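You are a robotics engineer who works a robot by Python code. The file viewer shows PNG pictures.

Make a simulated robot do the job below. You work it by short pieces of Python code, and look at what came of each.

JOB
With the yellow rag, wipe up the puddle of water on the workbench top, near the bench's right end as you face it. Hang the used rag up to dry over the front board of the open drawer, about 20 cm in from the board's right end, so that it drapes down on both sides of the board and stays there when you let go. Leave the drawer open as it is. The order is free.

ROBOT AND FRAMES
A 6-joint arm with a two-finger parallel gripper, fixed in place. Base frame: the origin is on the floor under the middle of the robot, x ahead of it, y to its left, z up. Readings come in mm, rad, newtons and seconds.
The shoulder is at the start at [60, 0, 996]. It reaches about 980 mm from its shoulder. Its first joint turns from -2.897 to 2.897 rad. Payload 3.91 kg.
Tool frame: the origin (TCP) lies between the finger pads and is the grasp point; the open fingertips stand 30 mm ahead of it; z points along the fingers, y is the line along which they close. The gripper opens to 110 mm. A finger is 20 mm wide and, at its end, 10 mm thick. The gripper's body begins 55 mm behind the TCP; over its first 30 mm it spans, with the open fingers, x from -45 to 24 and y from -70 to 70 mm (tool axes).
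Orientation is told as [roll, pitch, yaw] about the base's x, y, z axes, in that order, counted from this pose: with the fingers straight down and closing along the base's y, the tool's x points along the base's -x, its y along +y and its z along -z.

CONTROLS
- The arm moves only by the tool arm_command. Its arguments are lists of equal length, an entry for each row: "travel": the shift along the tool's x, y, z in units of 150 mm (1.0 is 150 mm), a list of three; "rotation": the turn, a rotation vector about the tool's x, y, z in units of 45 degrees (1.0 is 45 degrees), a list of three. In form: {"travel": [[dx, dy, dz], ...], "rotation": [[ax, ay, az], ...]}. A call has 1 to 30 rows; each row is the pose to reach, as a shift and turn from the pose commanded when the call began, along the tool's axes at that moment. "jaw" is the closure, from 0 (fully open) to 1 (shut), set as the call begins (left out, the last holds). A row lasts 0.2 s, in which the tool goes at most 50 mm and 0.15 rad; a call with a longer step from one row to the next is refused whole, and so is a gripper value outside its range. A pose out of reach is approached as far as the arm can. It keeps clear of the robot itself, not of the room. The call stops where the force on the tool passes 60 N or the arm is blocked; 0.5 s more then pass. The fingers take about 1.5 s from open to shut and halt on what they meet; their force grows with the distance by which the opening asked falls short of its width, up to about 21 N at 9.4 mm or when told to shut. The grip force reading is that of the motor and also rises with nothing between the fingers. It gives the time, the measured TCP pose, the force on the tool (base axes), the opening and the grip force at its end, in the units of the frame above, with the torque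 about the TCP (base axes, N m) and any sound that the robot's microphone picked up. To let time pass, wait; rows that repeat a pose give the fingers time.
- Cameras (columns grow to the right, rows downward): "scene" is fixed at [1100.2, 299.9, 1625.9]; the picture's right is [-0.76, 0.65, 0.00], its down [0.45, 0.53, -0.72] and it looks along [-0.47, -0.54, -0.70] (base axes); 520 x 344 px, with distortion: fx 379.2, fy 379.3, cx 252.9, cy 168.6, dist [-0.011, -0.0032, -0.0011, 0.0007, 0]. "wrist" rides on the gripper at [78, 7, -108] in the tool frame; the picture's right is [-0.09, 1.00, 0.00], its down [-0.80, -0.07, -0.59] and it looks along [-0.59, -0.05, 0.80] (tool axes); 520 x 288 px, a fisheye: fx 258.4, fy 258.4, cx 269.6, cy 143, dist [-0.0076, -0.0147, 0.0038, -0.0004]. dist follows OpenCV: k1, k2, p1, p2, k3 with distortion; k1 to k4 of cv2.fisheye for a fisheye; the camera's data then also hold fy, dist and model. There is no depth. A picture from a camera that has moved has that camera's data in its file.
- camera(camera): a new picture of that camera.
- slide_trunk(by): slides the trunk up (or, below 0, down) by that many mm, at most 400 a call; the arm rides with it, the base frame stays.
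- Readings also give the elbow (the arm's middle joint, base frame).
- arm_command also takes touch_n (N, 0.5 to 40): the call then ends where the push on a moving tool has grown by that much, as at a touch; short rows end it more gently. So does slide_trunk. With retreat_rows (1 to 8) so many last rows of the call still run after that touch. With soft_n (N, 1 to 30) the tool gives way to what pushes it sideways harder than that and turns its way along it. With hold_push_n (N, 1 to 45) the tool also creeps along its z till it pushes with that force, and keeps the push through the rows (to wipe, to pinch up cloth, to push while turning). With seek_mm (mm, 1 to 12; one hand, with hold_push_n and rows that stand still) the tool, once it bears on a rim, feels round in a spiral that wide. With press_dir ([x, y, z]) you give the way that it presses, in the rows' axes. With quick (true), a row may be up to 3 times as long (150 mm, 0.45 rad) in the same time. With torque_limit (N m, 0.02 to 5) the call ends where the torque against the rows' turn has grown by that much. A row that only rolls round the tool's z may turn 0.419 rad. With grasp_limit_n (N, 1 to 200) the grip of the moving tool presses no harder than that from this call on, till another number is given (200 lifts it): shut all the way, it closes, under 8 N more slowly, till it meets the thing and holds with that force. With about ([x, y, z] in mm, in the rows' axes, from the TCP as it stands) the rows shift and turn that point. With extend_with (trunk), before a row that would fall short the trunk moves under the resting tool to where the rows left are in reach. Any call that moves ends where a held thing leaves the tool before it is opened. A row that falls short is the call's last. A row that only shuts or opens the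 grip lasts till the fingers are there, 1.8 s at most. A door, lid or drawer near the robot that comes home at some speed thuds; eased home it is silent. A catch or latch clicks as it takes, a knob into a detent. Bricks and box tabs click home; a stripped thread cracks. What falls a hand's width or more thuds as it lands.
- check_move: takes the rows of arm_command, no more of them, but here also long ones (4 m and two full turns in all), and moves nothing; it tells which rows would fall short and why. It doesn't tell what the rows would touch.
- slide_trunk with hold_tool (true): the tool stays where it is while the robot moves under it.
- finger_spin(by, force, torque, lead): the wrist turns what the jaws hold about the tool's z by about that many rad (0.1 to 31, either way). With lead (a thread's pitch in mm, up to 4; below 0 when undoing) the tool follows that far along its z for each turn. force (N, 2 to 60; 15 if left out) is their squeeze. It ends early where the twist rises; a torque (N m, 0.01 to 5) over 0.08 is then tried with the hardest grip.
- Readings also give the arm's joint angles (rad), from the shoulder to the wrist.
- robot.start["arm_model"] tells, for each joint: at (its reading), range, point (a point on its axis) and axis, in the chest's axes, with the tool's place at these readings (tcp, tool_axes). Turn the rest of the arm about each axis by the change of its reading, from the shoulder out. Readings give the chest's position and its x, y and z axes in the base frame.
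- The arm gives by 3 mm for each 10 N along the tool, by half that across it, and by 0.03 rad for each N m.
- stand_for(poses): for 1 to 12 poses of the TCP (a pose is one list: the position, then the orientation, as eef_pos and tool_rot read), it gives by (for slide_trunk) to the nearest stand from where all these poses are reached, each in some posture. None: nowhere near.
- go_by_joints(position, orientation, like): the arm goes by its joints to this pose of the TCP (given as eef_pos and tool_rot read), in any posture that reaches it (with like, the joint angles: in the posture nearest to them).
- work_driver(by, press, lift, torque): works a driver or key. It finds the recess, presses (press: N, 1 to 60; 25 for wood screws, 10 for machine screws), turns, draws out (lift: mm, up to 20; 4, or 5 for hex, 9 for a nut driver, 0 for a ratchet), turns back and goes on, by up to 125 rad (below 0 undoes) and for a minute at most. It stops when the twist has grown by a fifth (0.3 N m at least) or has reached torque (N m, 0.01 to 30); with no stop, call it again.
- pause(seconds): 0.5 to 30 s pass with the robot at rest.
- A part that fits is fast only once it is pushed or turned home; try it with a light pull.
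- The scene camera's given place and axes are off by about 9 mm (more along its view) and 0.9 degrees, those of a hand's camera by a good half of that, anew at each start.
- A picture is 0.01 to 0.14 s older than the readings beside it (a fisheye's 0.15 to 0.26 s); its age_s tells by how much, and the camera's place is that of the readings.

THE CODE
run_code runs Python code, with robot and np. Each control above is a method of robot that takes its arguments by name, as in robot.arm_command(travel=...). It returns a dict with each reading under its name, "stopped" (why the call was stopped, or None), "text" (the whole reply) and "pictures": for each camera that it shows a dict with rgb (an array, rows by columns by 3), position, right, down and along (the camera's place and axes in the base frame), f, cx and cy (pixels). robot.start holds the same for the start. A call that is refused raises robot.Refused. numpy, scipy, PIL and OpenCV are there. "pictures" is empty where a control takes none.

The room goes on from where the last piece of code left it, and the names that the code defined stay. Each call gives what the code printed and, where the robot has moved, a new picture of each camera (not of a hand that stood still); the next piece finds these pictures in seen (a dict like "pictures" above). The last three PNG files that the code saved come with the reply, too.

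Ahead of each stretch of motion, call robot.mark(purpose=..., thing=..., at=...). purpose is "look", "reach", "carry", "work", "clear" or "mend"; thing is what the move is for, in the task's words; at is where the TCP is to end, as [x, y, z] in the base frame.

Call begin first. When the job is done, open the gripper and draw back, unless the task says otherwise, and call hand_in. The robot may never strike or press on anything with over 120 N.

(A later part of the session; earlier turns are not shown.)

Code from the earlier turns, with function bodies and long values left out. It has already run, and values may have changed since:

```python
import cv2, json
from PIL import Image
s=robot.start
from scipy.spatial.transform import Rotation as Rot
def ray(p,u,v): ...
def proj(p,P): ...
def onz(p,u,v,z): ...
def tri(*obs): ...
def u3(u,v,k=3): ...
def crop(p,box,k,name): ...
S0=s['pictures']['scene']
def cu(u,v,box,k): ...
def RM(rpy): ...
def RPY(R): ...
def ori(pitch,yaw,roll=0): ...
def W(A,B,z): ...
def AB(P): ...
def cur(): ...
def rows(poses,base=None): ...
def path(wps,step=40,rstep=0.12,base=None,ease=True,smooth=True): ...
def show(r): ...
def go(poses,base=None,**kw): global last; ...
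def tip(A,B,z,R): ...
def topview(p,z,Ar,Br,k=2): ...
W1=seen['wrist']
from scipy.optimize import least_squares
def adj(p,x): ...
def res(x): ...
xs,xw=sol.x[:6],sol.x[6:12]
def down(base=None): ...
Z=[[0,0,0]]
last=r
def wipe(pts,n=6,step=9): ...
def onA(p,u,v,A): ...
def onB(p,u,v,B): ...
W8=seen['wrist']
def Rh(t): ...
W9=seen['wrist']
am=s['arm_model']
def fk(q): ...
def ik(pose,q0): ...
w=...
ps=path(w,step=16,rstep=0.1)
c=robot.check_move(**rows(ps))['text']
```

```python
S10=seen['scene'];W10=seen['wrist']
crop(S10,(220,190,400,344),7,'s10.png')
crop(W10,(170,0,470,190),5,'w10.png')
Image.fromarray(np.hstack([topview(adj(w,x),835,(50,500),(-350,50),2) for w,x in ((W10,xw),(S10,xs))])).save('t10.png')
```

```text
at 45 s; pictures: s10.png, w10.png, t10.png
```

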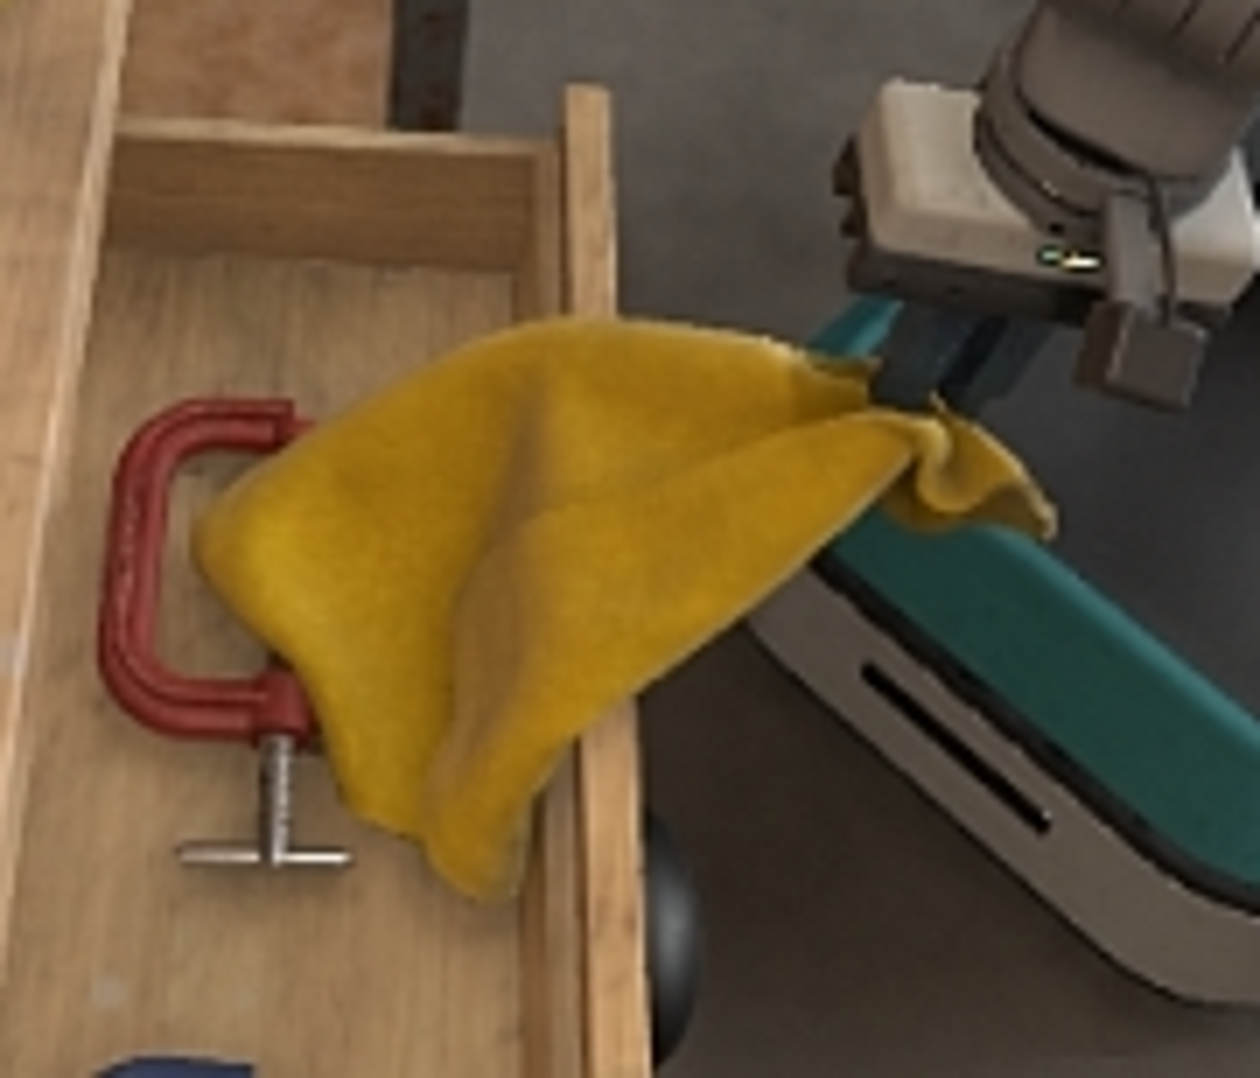

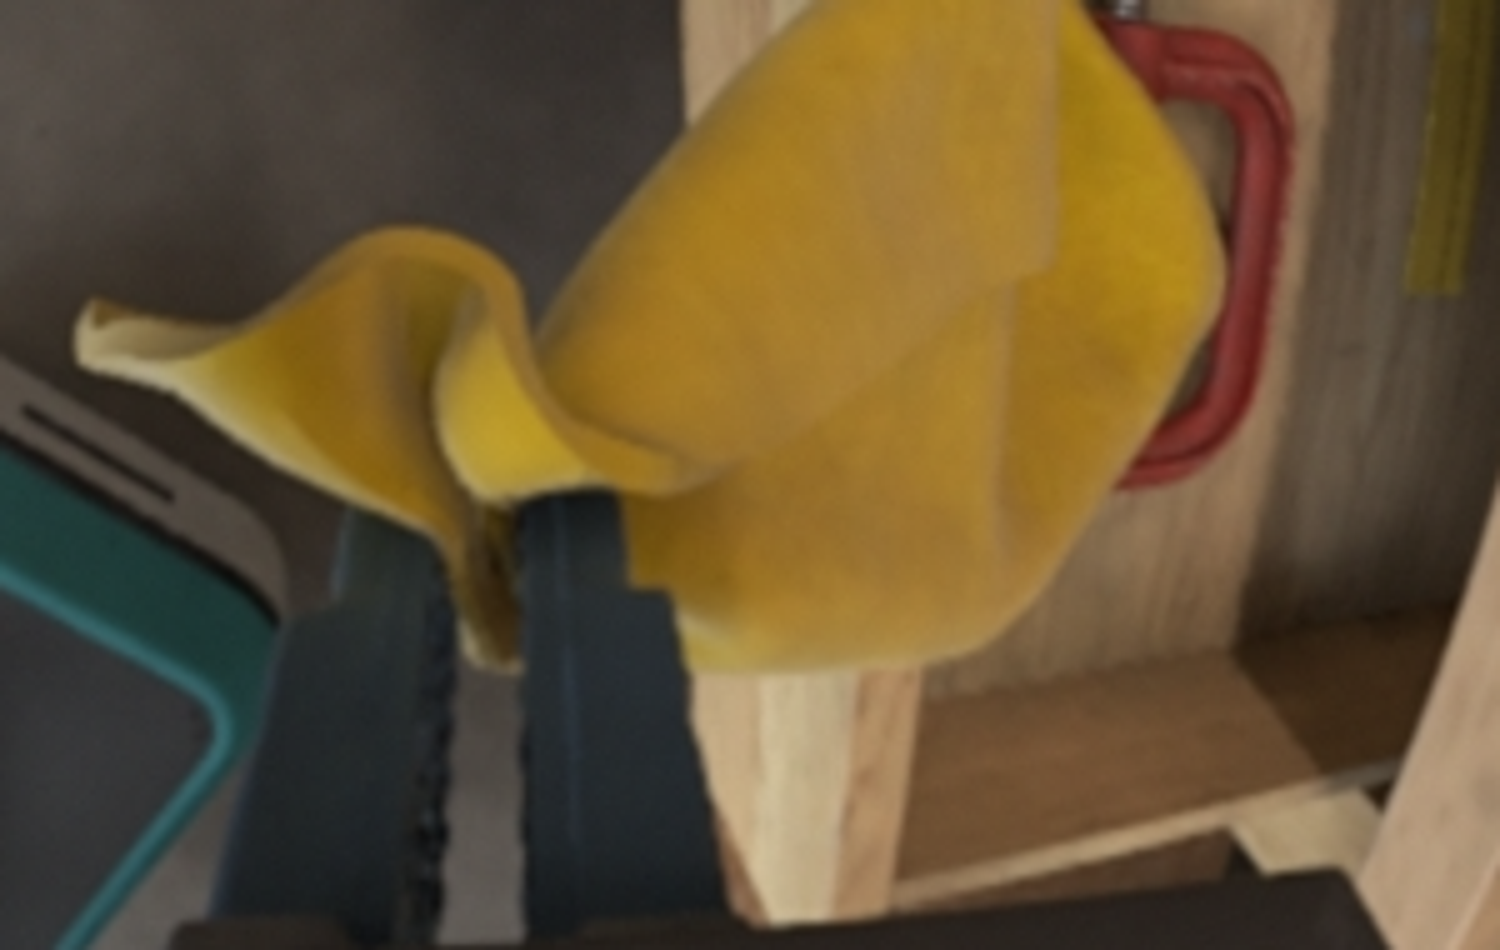

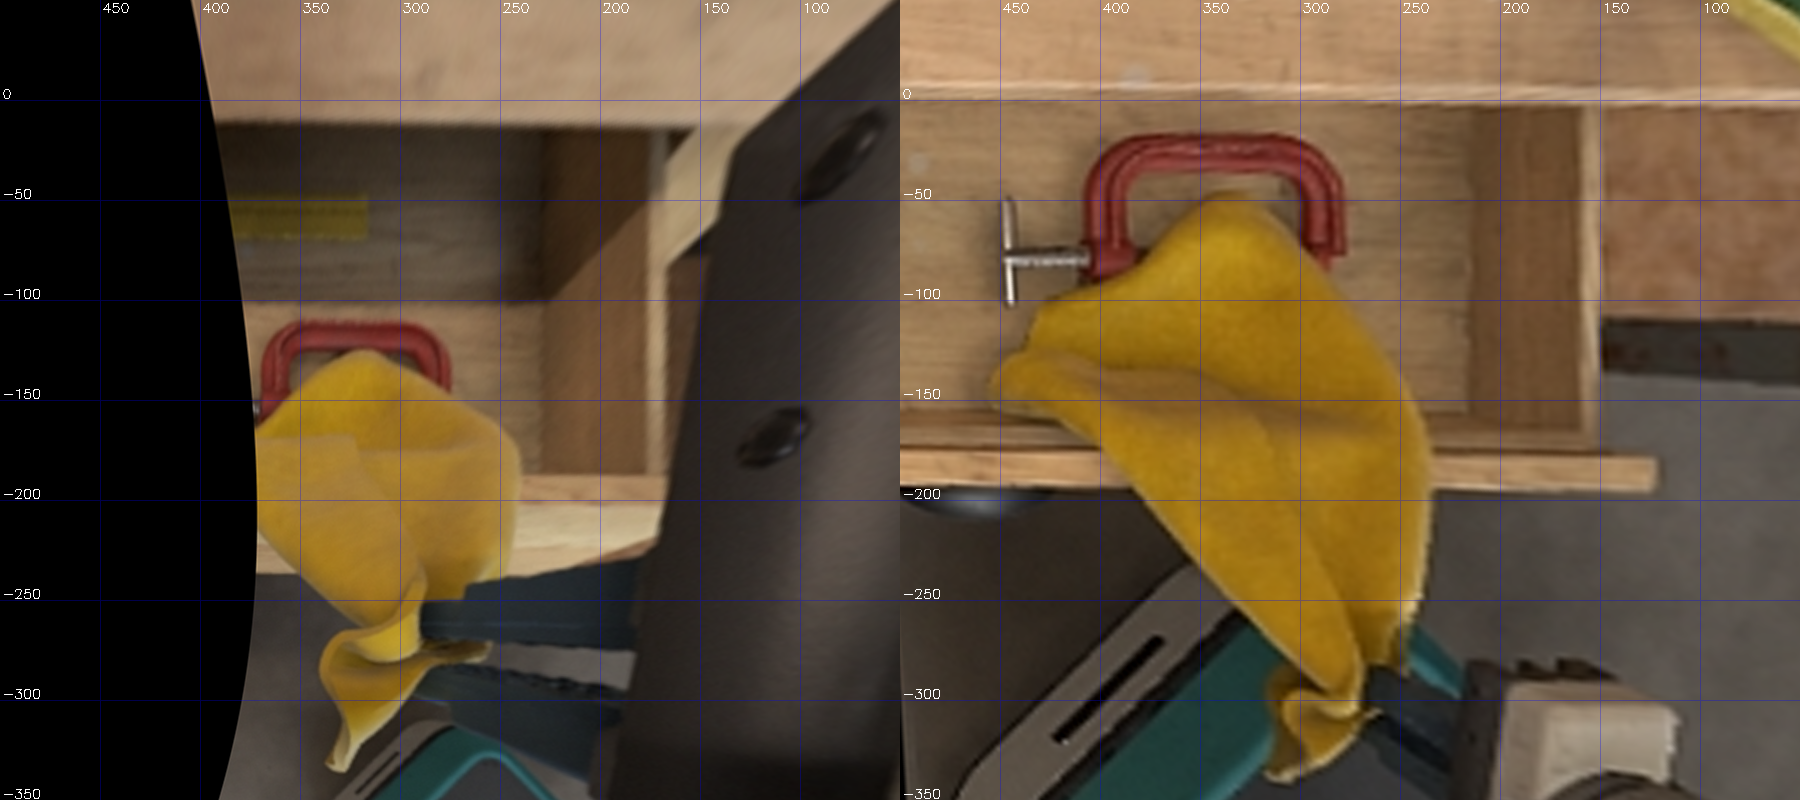

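```python
R10=Rh(10)
w=[tip(316,-320,868,R10),tip(316,-339,825,R10),tip(316,-325,778,R10),tip(316,-293,745,R10)]
ps=path(w,step=15,rstep=0.1)
c=robot.check_move(**rows(ps))['text'];print(len(ps),c)
robot.mark(purpose="carry",thing="yellow rag",at=w[-1][0].round().tolist())
if c.startswith('every'): r=go(ps)
```

```text
15 every row is in reach
{'stopped': None, 'clock': 48.8, 'eef_pos': [599.0, 88.5, 775.3], 'tool_rot': [0.175, -0.001, -2.347], 'force': [-0.1, 0.4, -0.1], 'moment': [-0.05, -0.04, 0.02], 'gripper_width': 8.1, 'grasp_force': 20.8, 'joint angles': [-0.216, 0.73, 0.0, 1.843, -0.316, 0.497, 2.836], 'chest position': [0.4, 0.1, 995.5]}
tip AB [ 316.2 -294.3  745.8]
at 49 s; pictures: scene, wrist
```

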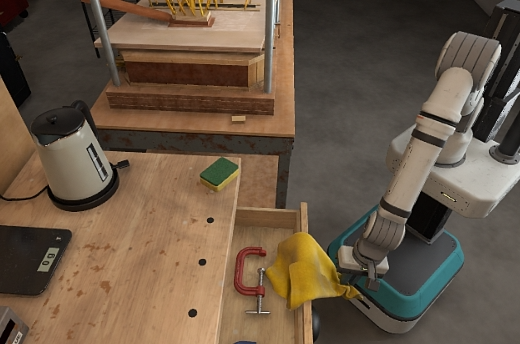

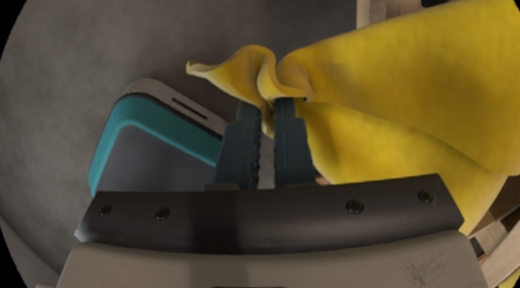

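```python
S11=seen['scene'];W11=seen['wrist']
crop(S11,(220,190,400,344),7,'s11.png')
crop(W11,(170,0,520,220),4,'w11.png')
Image.fromarray(topview(adj(S11,xs),835,(50,500),(-350,50),2)).save('t11.png')
```

```text
at 49 s; pictures: s11.png, w11.png, t11.png
```

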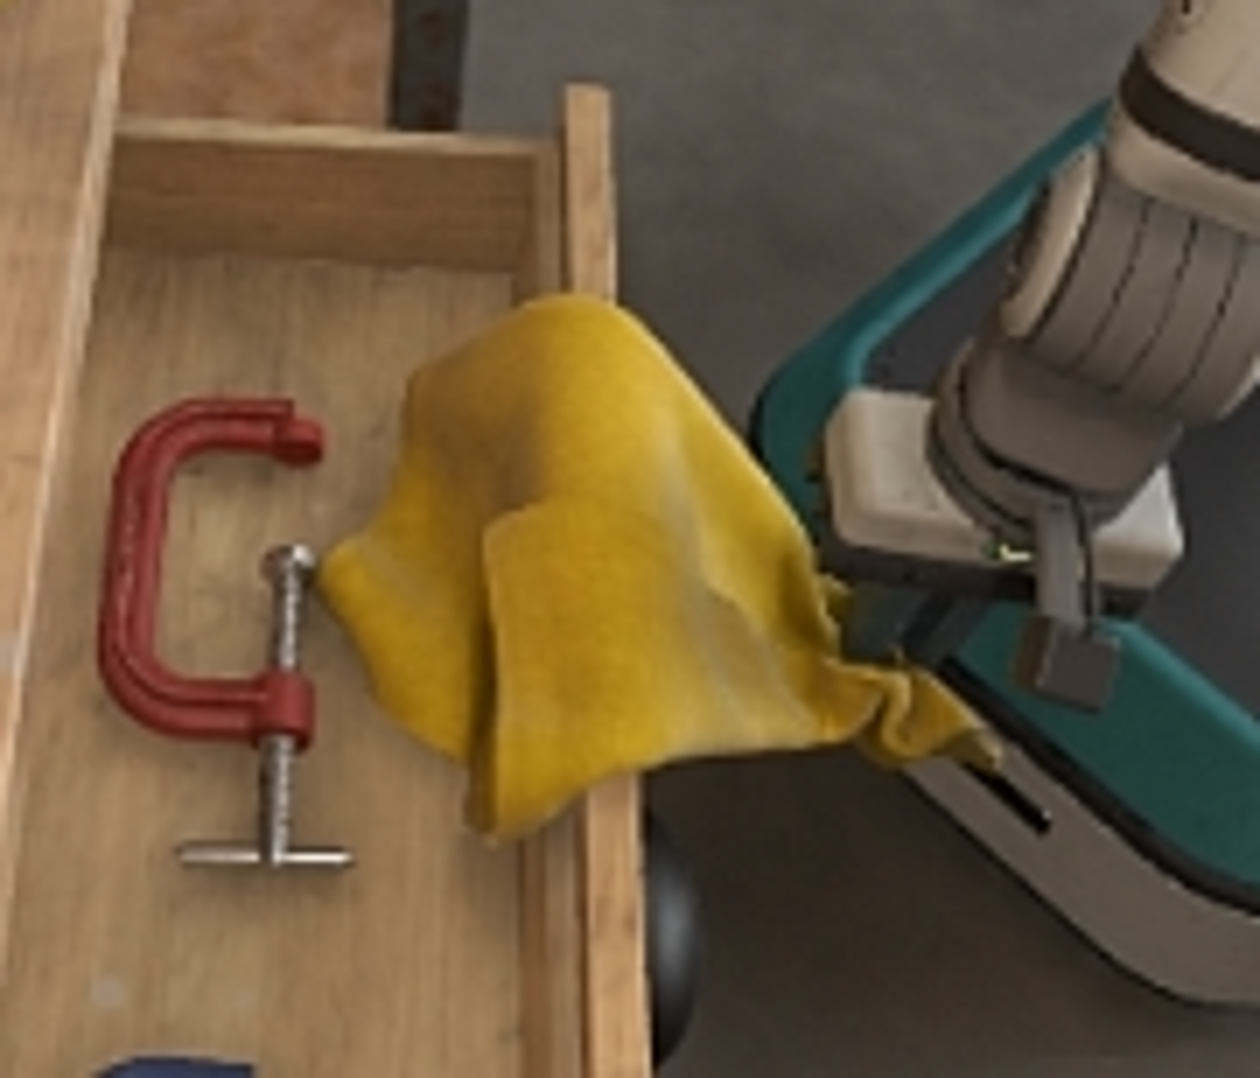

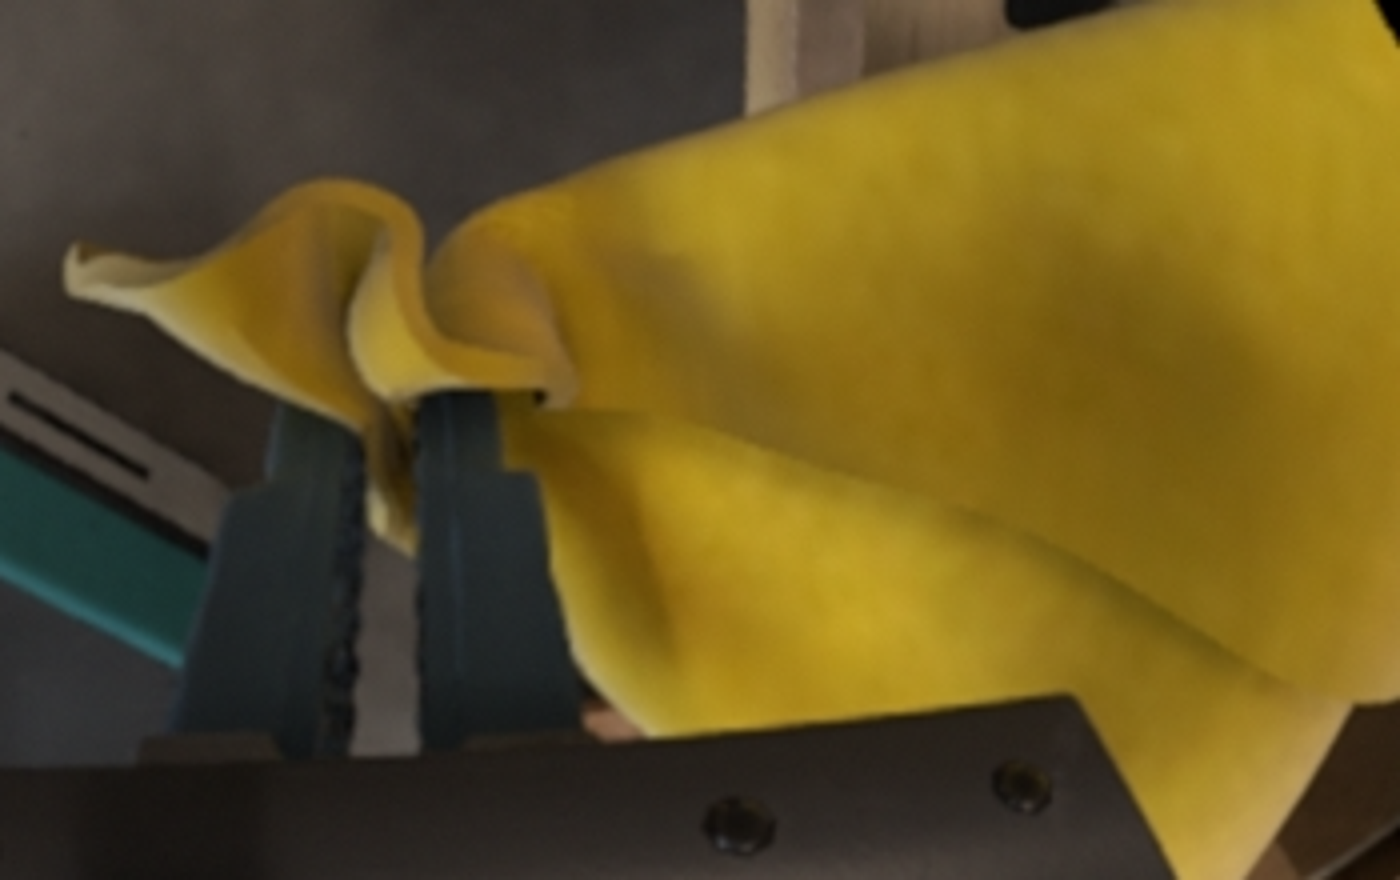

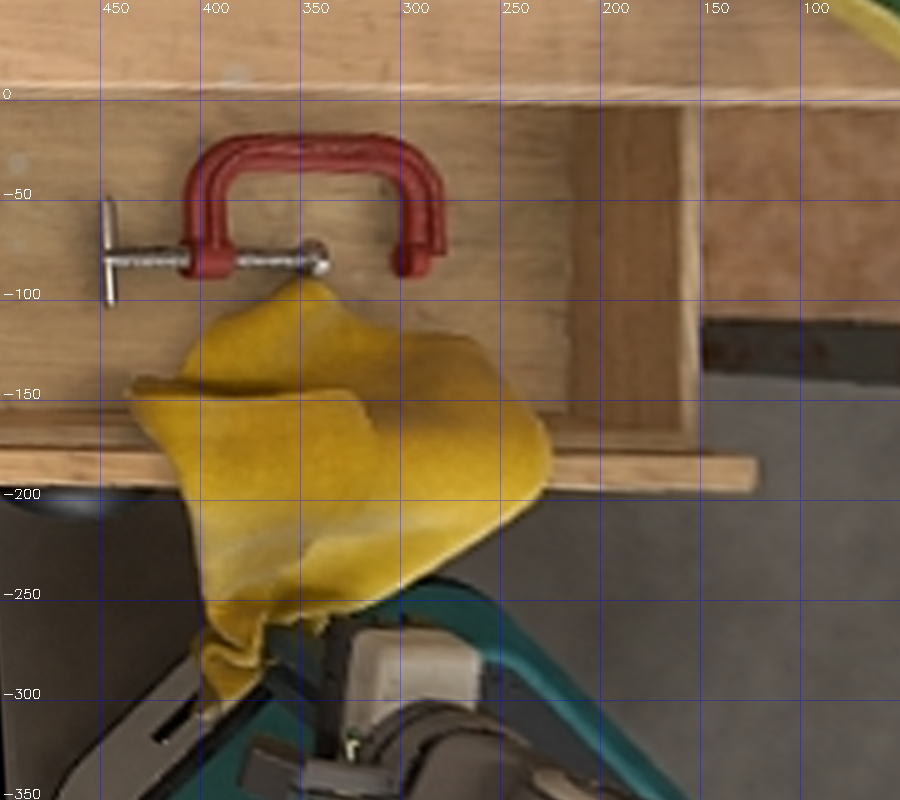

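```python
robot.mark(purpose="clear",thing="yellow rag",at=last['eef_pos'])
r=robot.arm_command(travel=Z,rotation=Z,jaw=1-50/110);last=r;show(r)
```

```text
{'stopped': None, 'clock': 49.7, 'eef_pos': [599.3, 87.2, 774.6], 'tool_rot': [0.178, -0.001, -2.345], 'force': [-0.2, 0.0, -0.8], 'moment': [0.03, -0.01, 0.02], 'gripper_width': 49.5, 'grasp_force': 0.1, 'joint angles': [-0.218, 0.728, 0.0, 1.845, -0.321, 0.496, 2.841], 'chest position': [0.3, -0.0, 995.5]}
tip AB [ 315.5 -293.1  745.1]
at 50 s; pictures: scene, wrist
```

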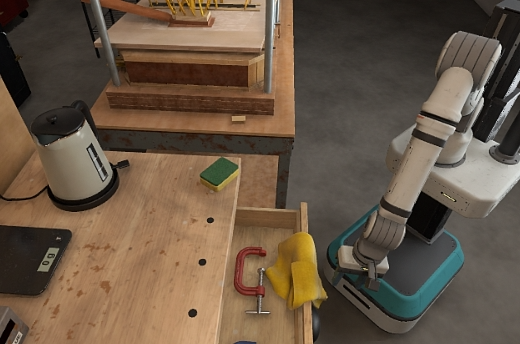

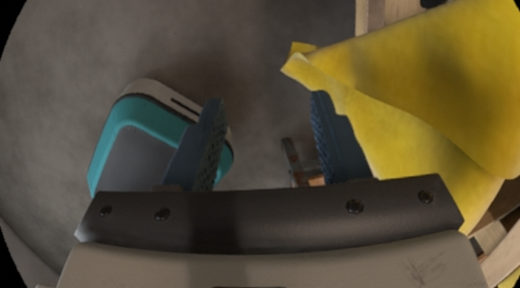

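```python
S12=seen['scene'];W12=seen['wrist']
crop(S12,(220,190,400,344),7,'s12.png')
def sponge(p,x,z=908):
    k=2;Ar=(-30,220);Br=(-40,160)
    As=np.arange(*Ar,1/k);Bs=np.arange(*Br,1/k)
    im=p['rgb'].astype(int);m=((im[...,1]>im[...,0]+10)&(im[...,1]>im[...,2]+10)).astype('u1')
    n,lab,st,cen=cv2.connectedComponentsWithStats(m);q=adj(p,x);c=proj(q,W(90,45,z))
    i=min([j for j in range(1,n) if st[j,4]>80],key=lambda j:np.linalg.norm(cen[j]-c))
    cs=cv2.findContours((lab==i).astype('u1'),cv2.RETR_EXTERNAL,cv2.CHAIN_APPROX_NONE)[0][0][:,0]
    pts=np.array([AB(onz(q,u,v,z))[:2] for u,v in cs],'f4')
    (ca,cb),(w_,h_),ang=cv2.minAreaRect(pts)
    if w_<h_: w_,h_,ang=h_,w_,ang-90
    return np.round([ca,cb,w_,h_,(ang+90)%180-90],1)
for z in (905,910):
  for nm,p,x in (('S0',S0,xs),('W1',W1,xw),('S12',S12,xs),('W8',W8,xw),('W9',W9,xw)): print(z,nm,sponge(p,x,z))
```

```text
905 S0 [107.7  41.6  93.2  60.6  -8.2]
905 W1 [106.7  42.9  95.   66.3  -9.3]
905 S12 [84.9 47.5 91.5 63.1 34.4]
905 W8 [85.8 44.9 91.1 64.9 34.5]
905 W9 [88.9 46.5 92.  65.8 35.4]
910 S0 [112.6  40.6  92.6  60.2  -8.2]
910 W1 [108.6  39.5  93.1  64.9  -9.4]
910 S12 [90.  46.5 90.9 62.6 34.4]
910 W8 [89.1 40.9 89.8 63.9 34.4]
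910 W9 [93.5 43.3 90.6 64.8 35.5]
at 50 s; pictures: s12.png
```

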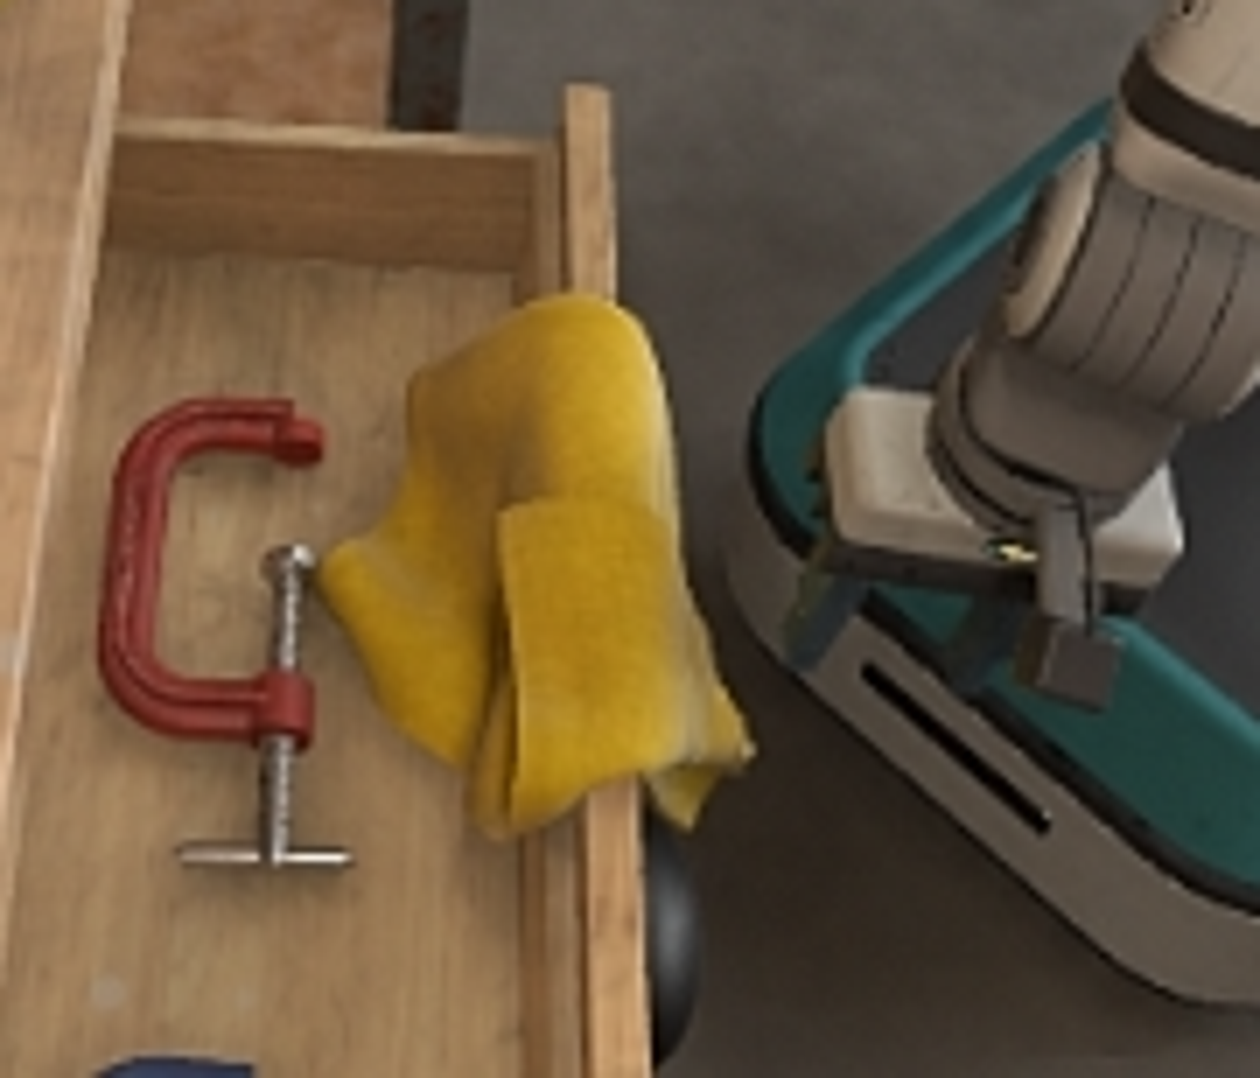

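```python
Rs1=ori(0,-134.5-34.5);Rs0=ori(0,-134.5+8.7)
w=[tip(314,-305,810,Rh(9)),tip(295,-290,905,ori(0,-138)),tip(195,-130,975,ori(0,-152)),tip(96,32,965,ori(0,-167)),tip(86,46,932,Rs1)]
robot.mark(purpose="clear",thing="yellow rag",at=w[1][0].round().tolist())
ps=path(w,step=38)
c=robot.check_move(**rows(ps))['text'];print(len(ps),c)
if c.startswith('every'):
    k=next(i for i,(p,R) in enumerate(ps) if p[2]>920)+1
    r=go(ps[:k])
    robot.mark(purpose="mend",thing="sponge",at=tip(86,46,884,Rs1)[0].round().tolist())
    r=go(ps[k:],jaw=1-95/110)
```

```text
18 every row is in reach
{'stopped': None, 'clock': 51.2, 'eef_pos': [590.7, 72.4, 927.2], 'tool_rot': [0.017, 0.0, -2.405], 'force': [1.6, 0.1, 0.6], 'moment': [0.03, 0.02, 0.03], 'gripper_width': 49.5, 'grasp_force': 0.0, 'joint angles': [-0.141, 0.483, 0.0, 1.756, -0.019, 0.892, 2.557], 'chest position': [0.5, 0.1, 995.5]}
tip AB [ 298.9 -293.7  897.2]
{'stopped': None, 'clock': 54.3, 'eef_pos': [684.5, -316.7, 961.1], 'tool_rot': [0.0, -0.002, -2.95], 'force': [0.0, -0.4, 0.3], 'moment': [0.0, -0.04, 0.0], 'gripper_width': 95.2, 'grasp_force': 0.0, 'joint angles': [0.469, 0.883, 0.0, 0.935, -0.002, 1.325, 2.48], 'chest position': [0.2, 0.1, 995.6]}
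tip AB [ 87.1  45.4 931.1]
at 54 s; pictures: scene, wrist
```

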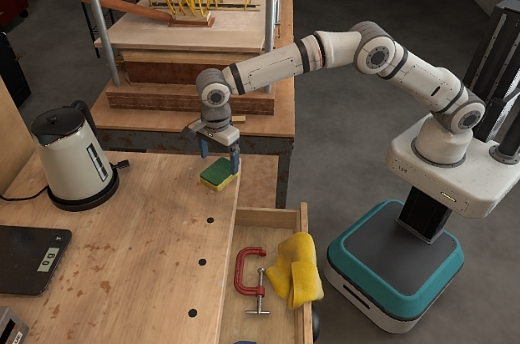

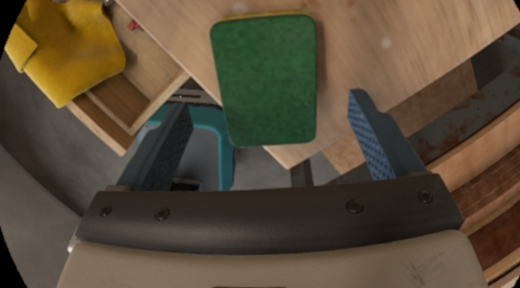

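```python
S13=seen['scene'];W13=seen['wrist']
Image.fromarray(topview(adj(W13,xw),907,(-30,220),(-60,160),3)).save('t13.png')
print(sponge(W13,xw,907))
```

```text
[91.5 46.2 97.1 65.6 35.3]
at 54 s; pictures: t13.png
```

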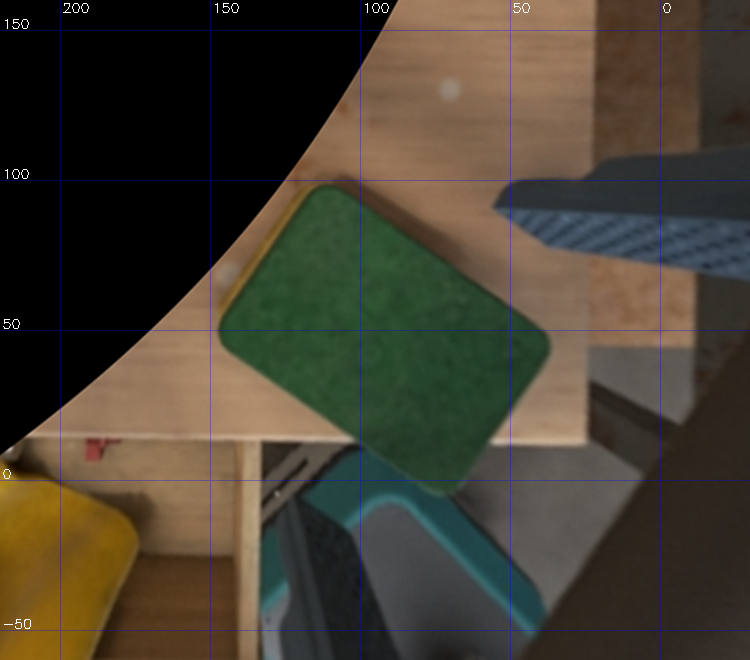

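```python
r=go(path([tip(88,46,885,Rs1)],step=22))
r=robot.arm_command(travel=Z,rotation=Z,jaw=1.0,grasp_limit_n=8);last=r;show(r)
```

```text
{'stopped': None, 'clock': 55.7, 'eef_pos': [685.7, -316.7, 915.3], 'tool_rot': [0.0, -0.002, -2.948], 'force': [0.2, -0.2, 0.0], 'moment': [0.01, 0.01, 0.0], 'gripper_width': 95.2, 'grasp_force': 0.1, 'joint angles': [0.468, 0.916, 0.0, 0.997, -0.002, 1.23, 2.48], 'chest position': [0.3, -0.0, 995.5]}
tip AB [ 87.9  46.3 885.3]
{'stopped': None, 'clock': 58.6, 'eef_pos': [685.6, -316.8, 915.1], 'tool_rot': [0.006, 0.002, -2.95], 'force': [0.0, 0.1, 0.9], 'moment': [-0.01, -0.01, 0.04], 'gripper_width': 53.2, 'grasp_force': 5.0, 'joint angles': [0.468, 0.909, 0.0, 1.009, -0.005, 1.216, 2.484], 'chest position': [0.3, -0.0, 995.5]}
tip AB [ 87.8  46.5 885.1]
at 59 s; pictures: scene, wrist
```

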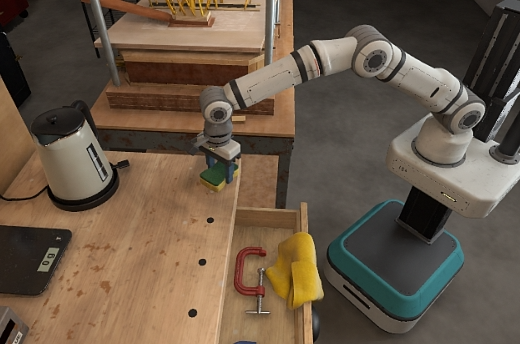

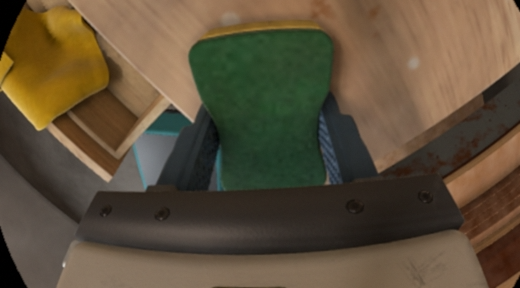

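```python
w=[tip(90,46,894,ori(0,-164)),tip(106,42.5,894,ori(0,-130)),tip(108,42,885.5,Rs0)]
robot.mark(purpose="mend",thing="sponge",at=w[-1][0].round().tolist())
r=go(path(w,step=10,rstep=0.12))
if r['stopped'] is None:
    r=robot.arm_command(travel=Z,rotation=Z,jaw=1-90/110);last=r;show(r)
```

```text
{'stopped': None, 'clock': 60.8, 'eef_pos': [697.4, -300.3, 915.3], 'tool_rot': [0.0, -0.001, -2.189], 'force': [-0.3, -0.5, 1.1], 'moment': [-0.02, 0.01, 0.01], 'gripper_width': 45.5, 'grasp_force': 6.5, 'joint angles': [0.44, 0.925, 0.0, 0.977, 0.0, 1.239, 1.749], 'chest position': [0.3, -0.0, 995.6]}
tip AB [107.9  43.2 885.3]
{'stopped': None, 'clock': 61.8, 'eef_pos': [697.1, -298.6, 916.0], 'tool_rot': [0.0, -0.001, -2.189], 'force': [-1.0, 0.8, 1.0], 'moment': [-0.01, 0.0, -0.02], 'gripper_width': 89.7, 'grasp_force': 0.1, 'joint angles': [0.44, 0.927, 0.0, 0.977, 0.0, 1.239, 1.749], 'chest position': [0.3, -0.0, 995.5]}
tip AB [108.9  41.8 886. ]
at 62 s; pictures: scene, wrist
```

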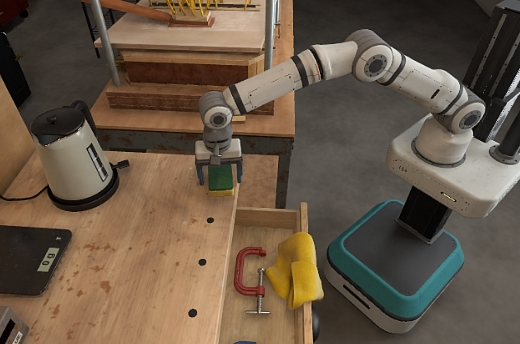

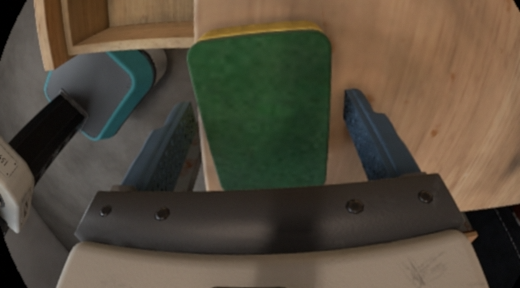

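```python
w=[tip(108,42,940,Rs0),tip(100,-20,1040,Rs0)]
robot.mark(purpose="clear",thing="sponge",at=w[-1][0].round().tolist())
ps=path(w,step=36);c=robot.check_move(**rows(ps))['text'];print(c)
if c.startswith('every'): r=go(ps,jaw=0.0,grasp_limit_n=200)
```

```text
every row is in reach
{'stopped': None, 'clock': 63.7, 'eef_pos': [646.8, -262.2, 1068.8], 'tool_rot': [-0.002, 0.0, -2.199], 'force': [-0.1, -0.1, 0.4], 'moment': [0.0, 0.0, -0.02], 'gripper_width': 109.6, 'grasp_force': 0.1, 'joint angles': [0.422, 0.646, 0.0, 1.073, 0.0, 1.421, 1.775], 'chest position': [0.3, -0.0, 995.5]}
tip AB [  99.6  -19.7 1038.8]
at 64 s; pictures: scene, wrist
```

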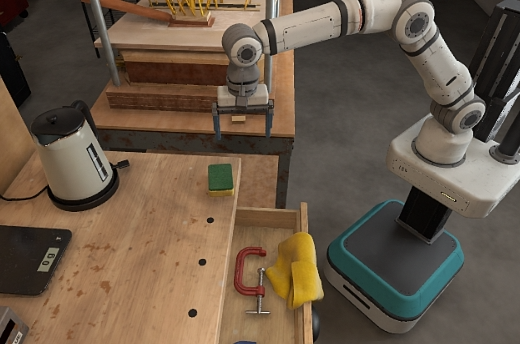

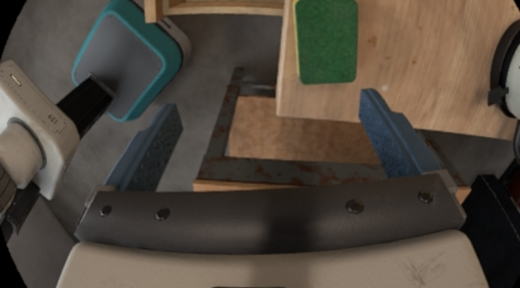

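```python
S14=robot.camera(camera='scene')['pictures']['scene']
print('sponge first',sponge(S0,xs,905),'now',sponge(S14,xs,905))
Sa=adj(S14,xs);im=S14['rgb'].astype(int)
As=np.arange(116,500);yel=[]
for A in As:
    u,v=proj(Sa,W(A,-187,830)).round().astype(int)
    if v<344:
        c=im[v,u]
        if c[2]<0.3*c[0]: yel.append(A)
print('rag on board from right end',min(yel)-115,max(yel)-115,(min(yel)+max(yel))/2-115)
box=(0,90,350,344)
a=np.array(Image.fromarray(S0['rgb']).crop(box).resize((1050,762),Image.BICUBIC));b=np.array(Image.fromarray(S14['rgb']).crop(box).resize((1050,762),Image.BICUBIC))
Image.fromarray(np.vstack([a,b])).save('cmp.png')
box=(250,215,340,325)
Image.fromarray(np.hstack([np.array(Image.fromarray(q['rgb']).crop(box).resize((540,660),Image.BICUBIC)) for q in (S12,S13,S14)])).save('rag.png')
```

```text
sponge first [107.7  41.6  93.2  60.6  -8.2] now [106.4  42.2  93.2  60.3  -9.2]
rag on board from right end 108 297 202.5
at 64 s; pictures: cmp.png, rag.png
```

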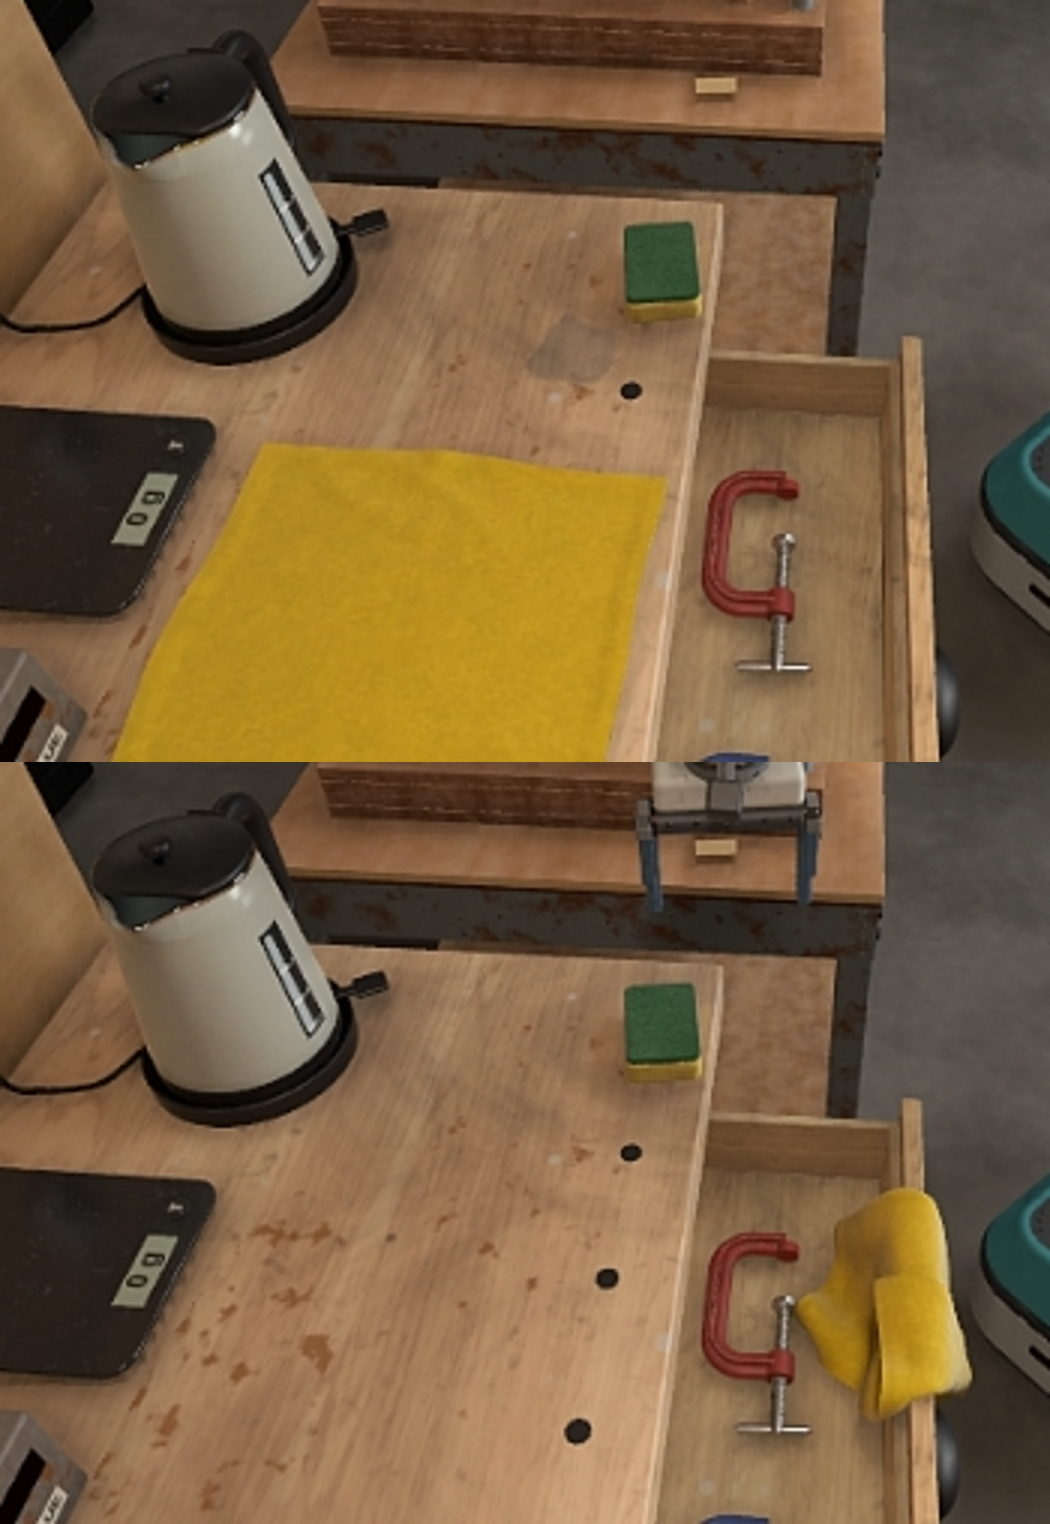

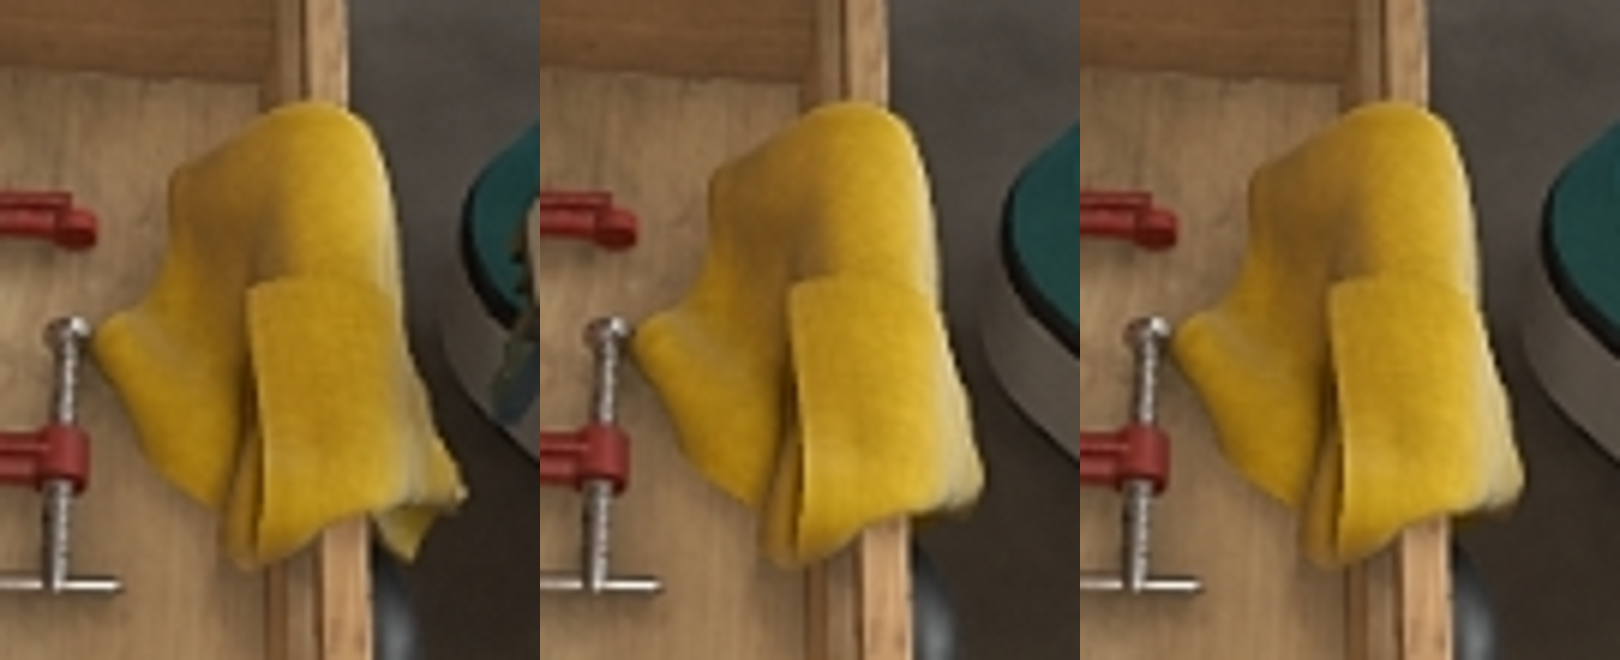

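Request:
hand_in()

```text
Handed in.
```

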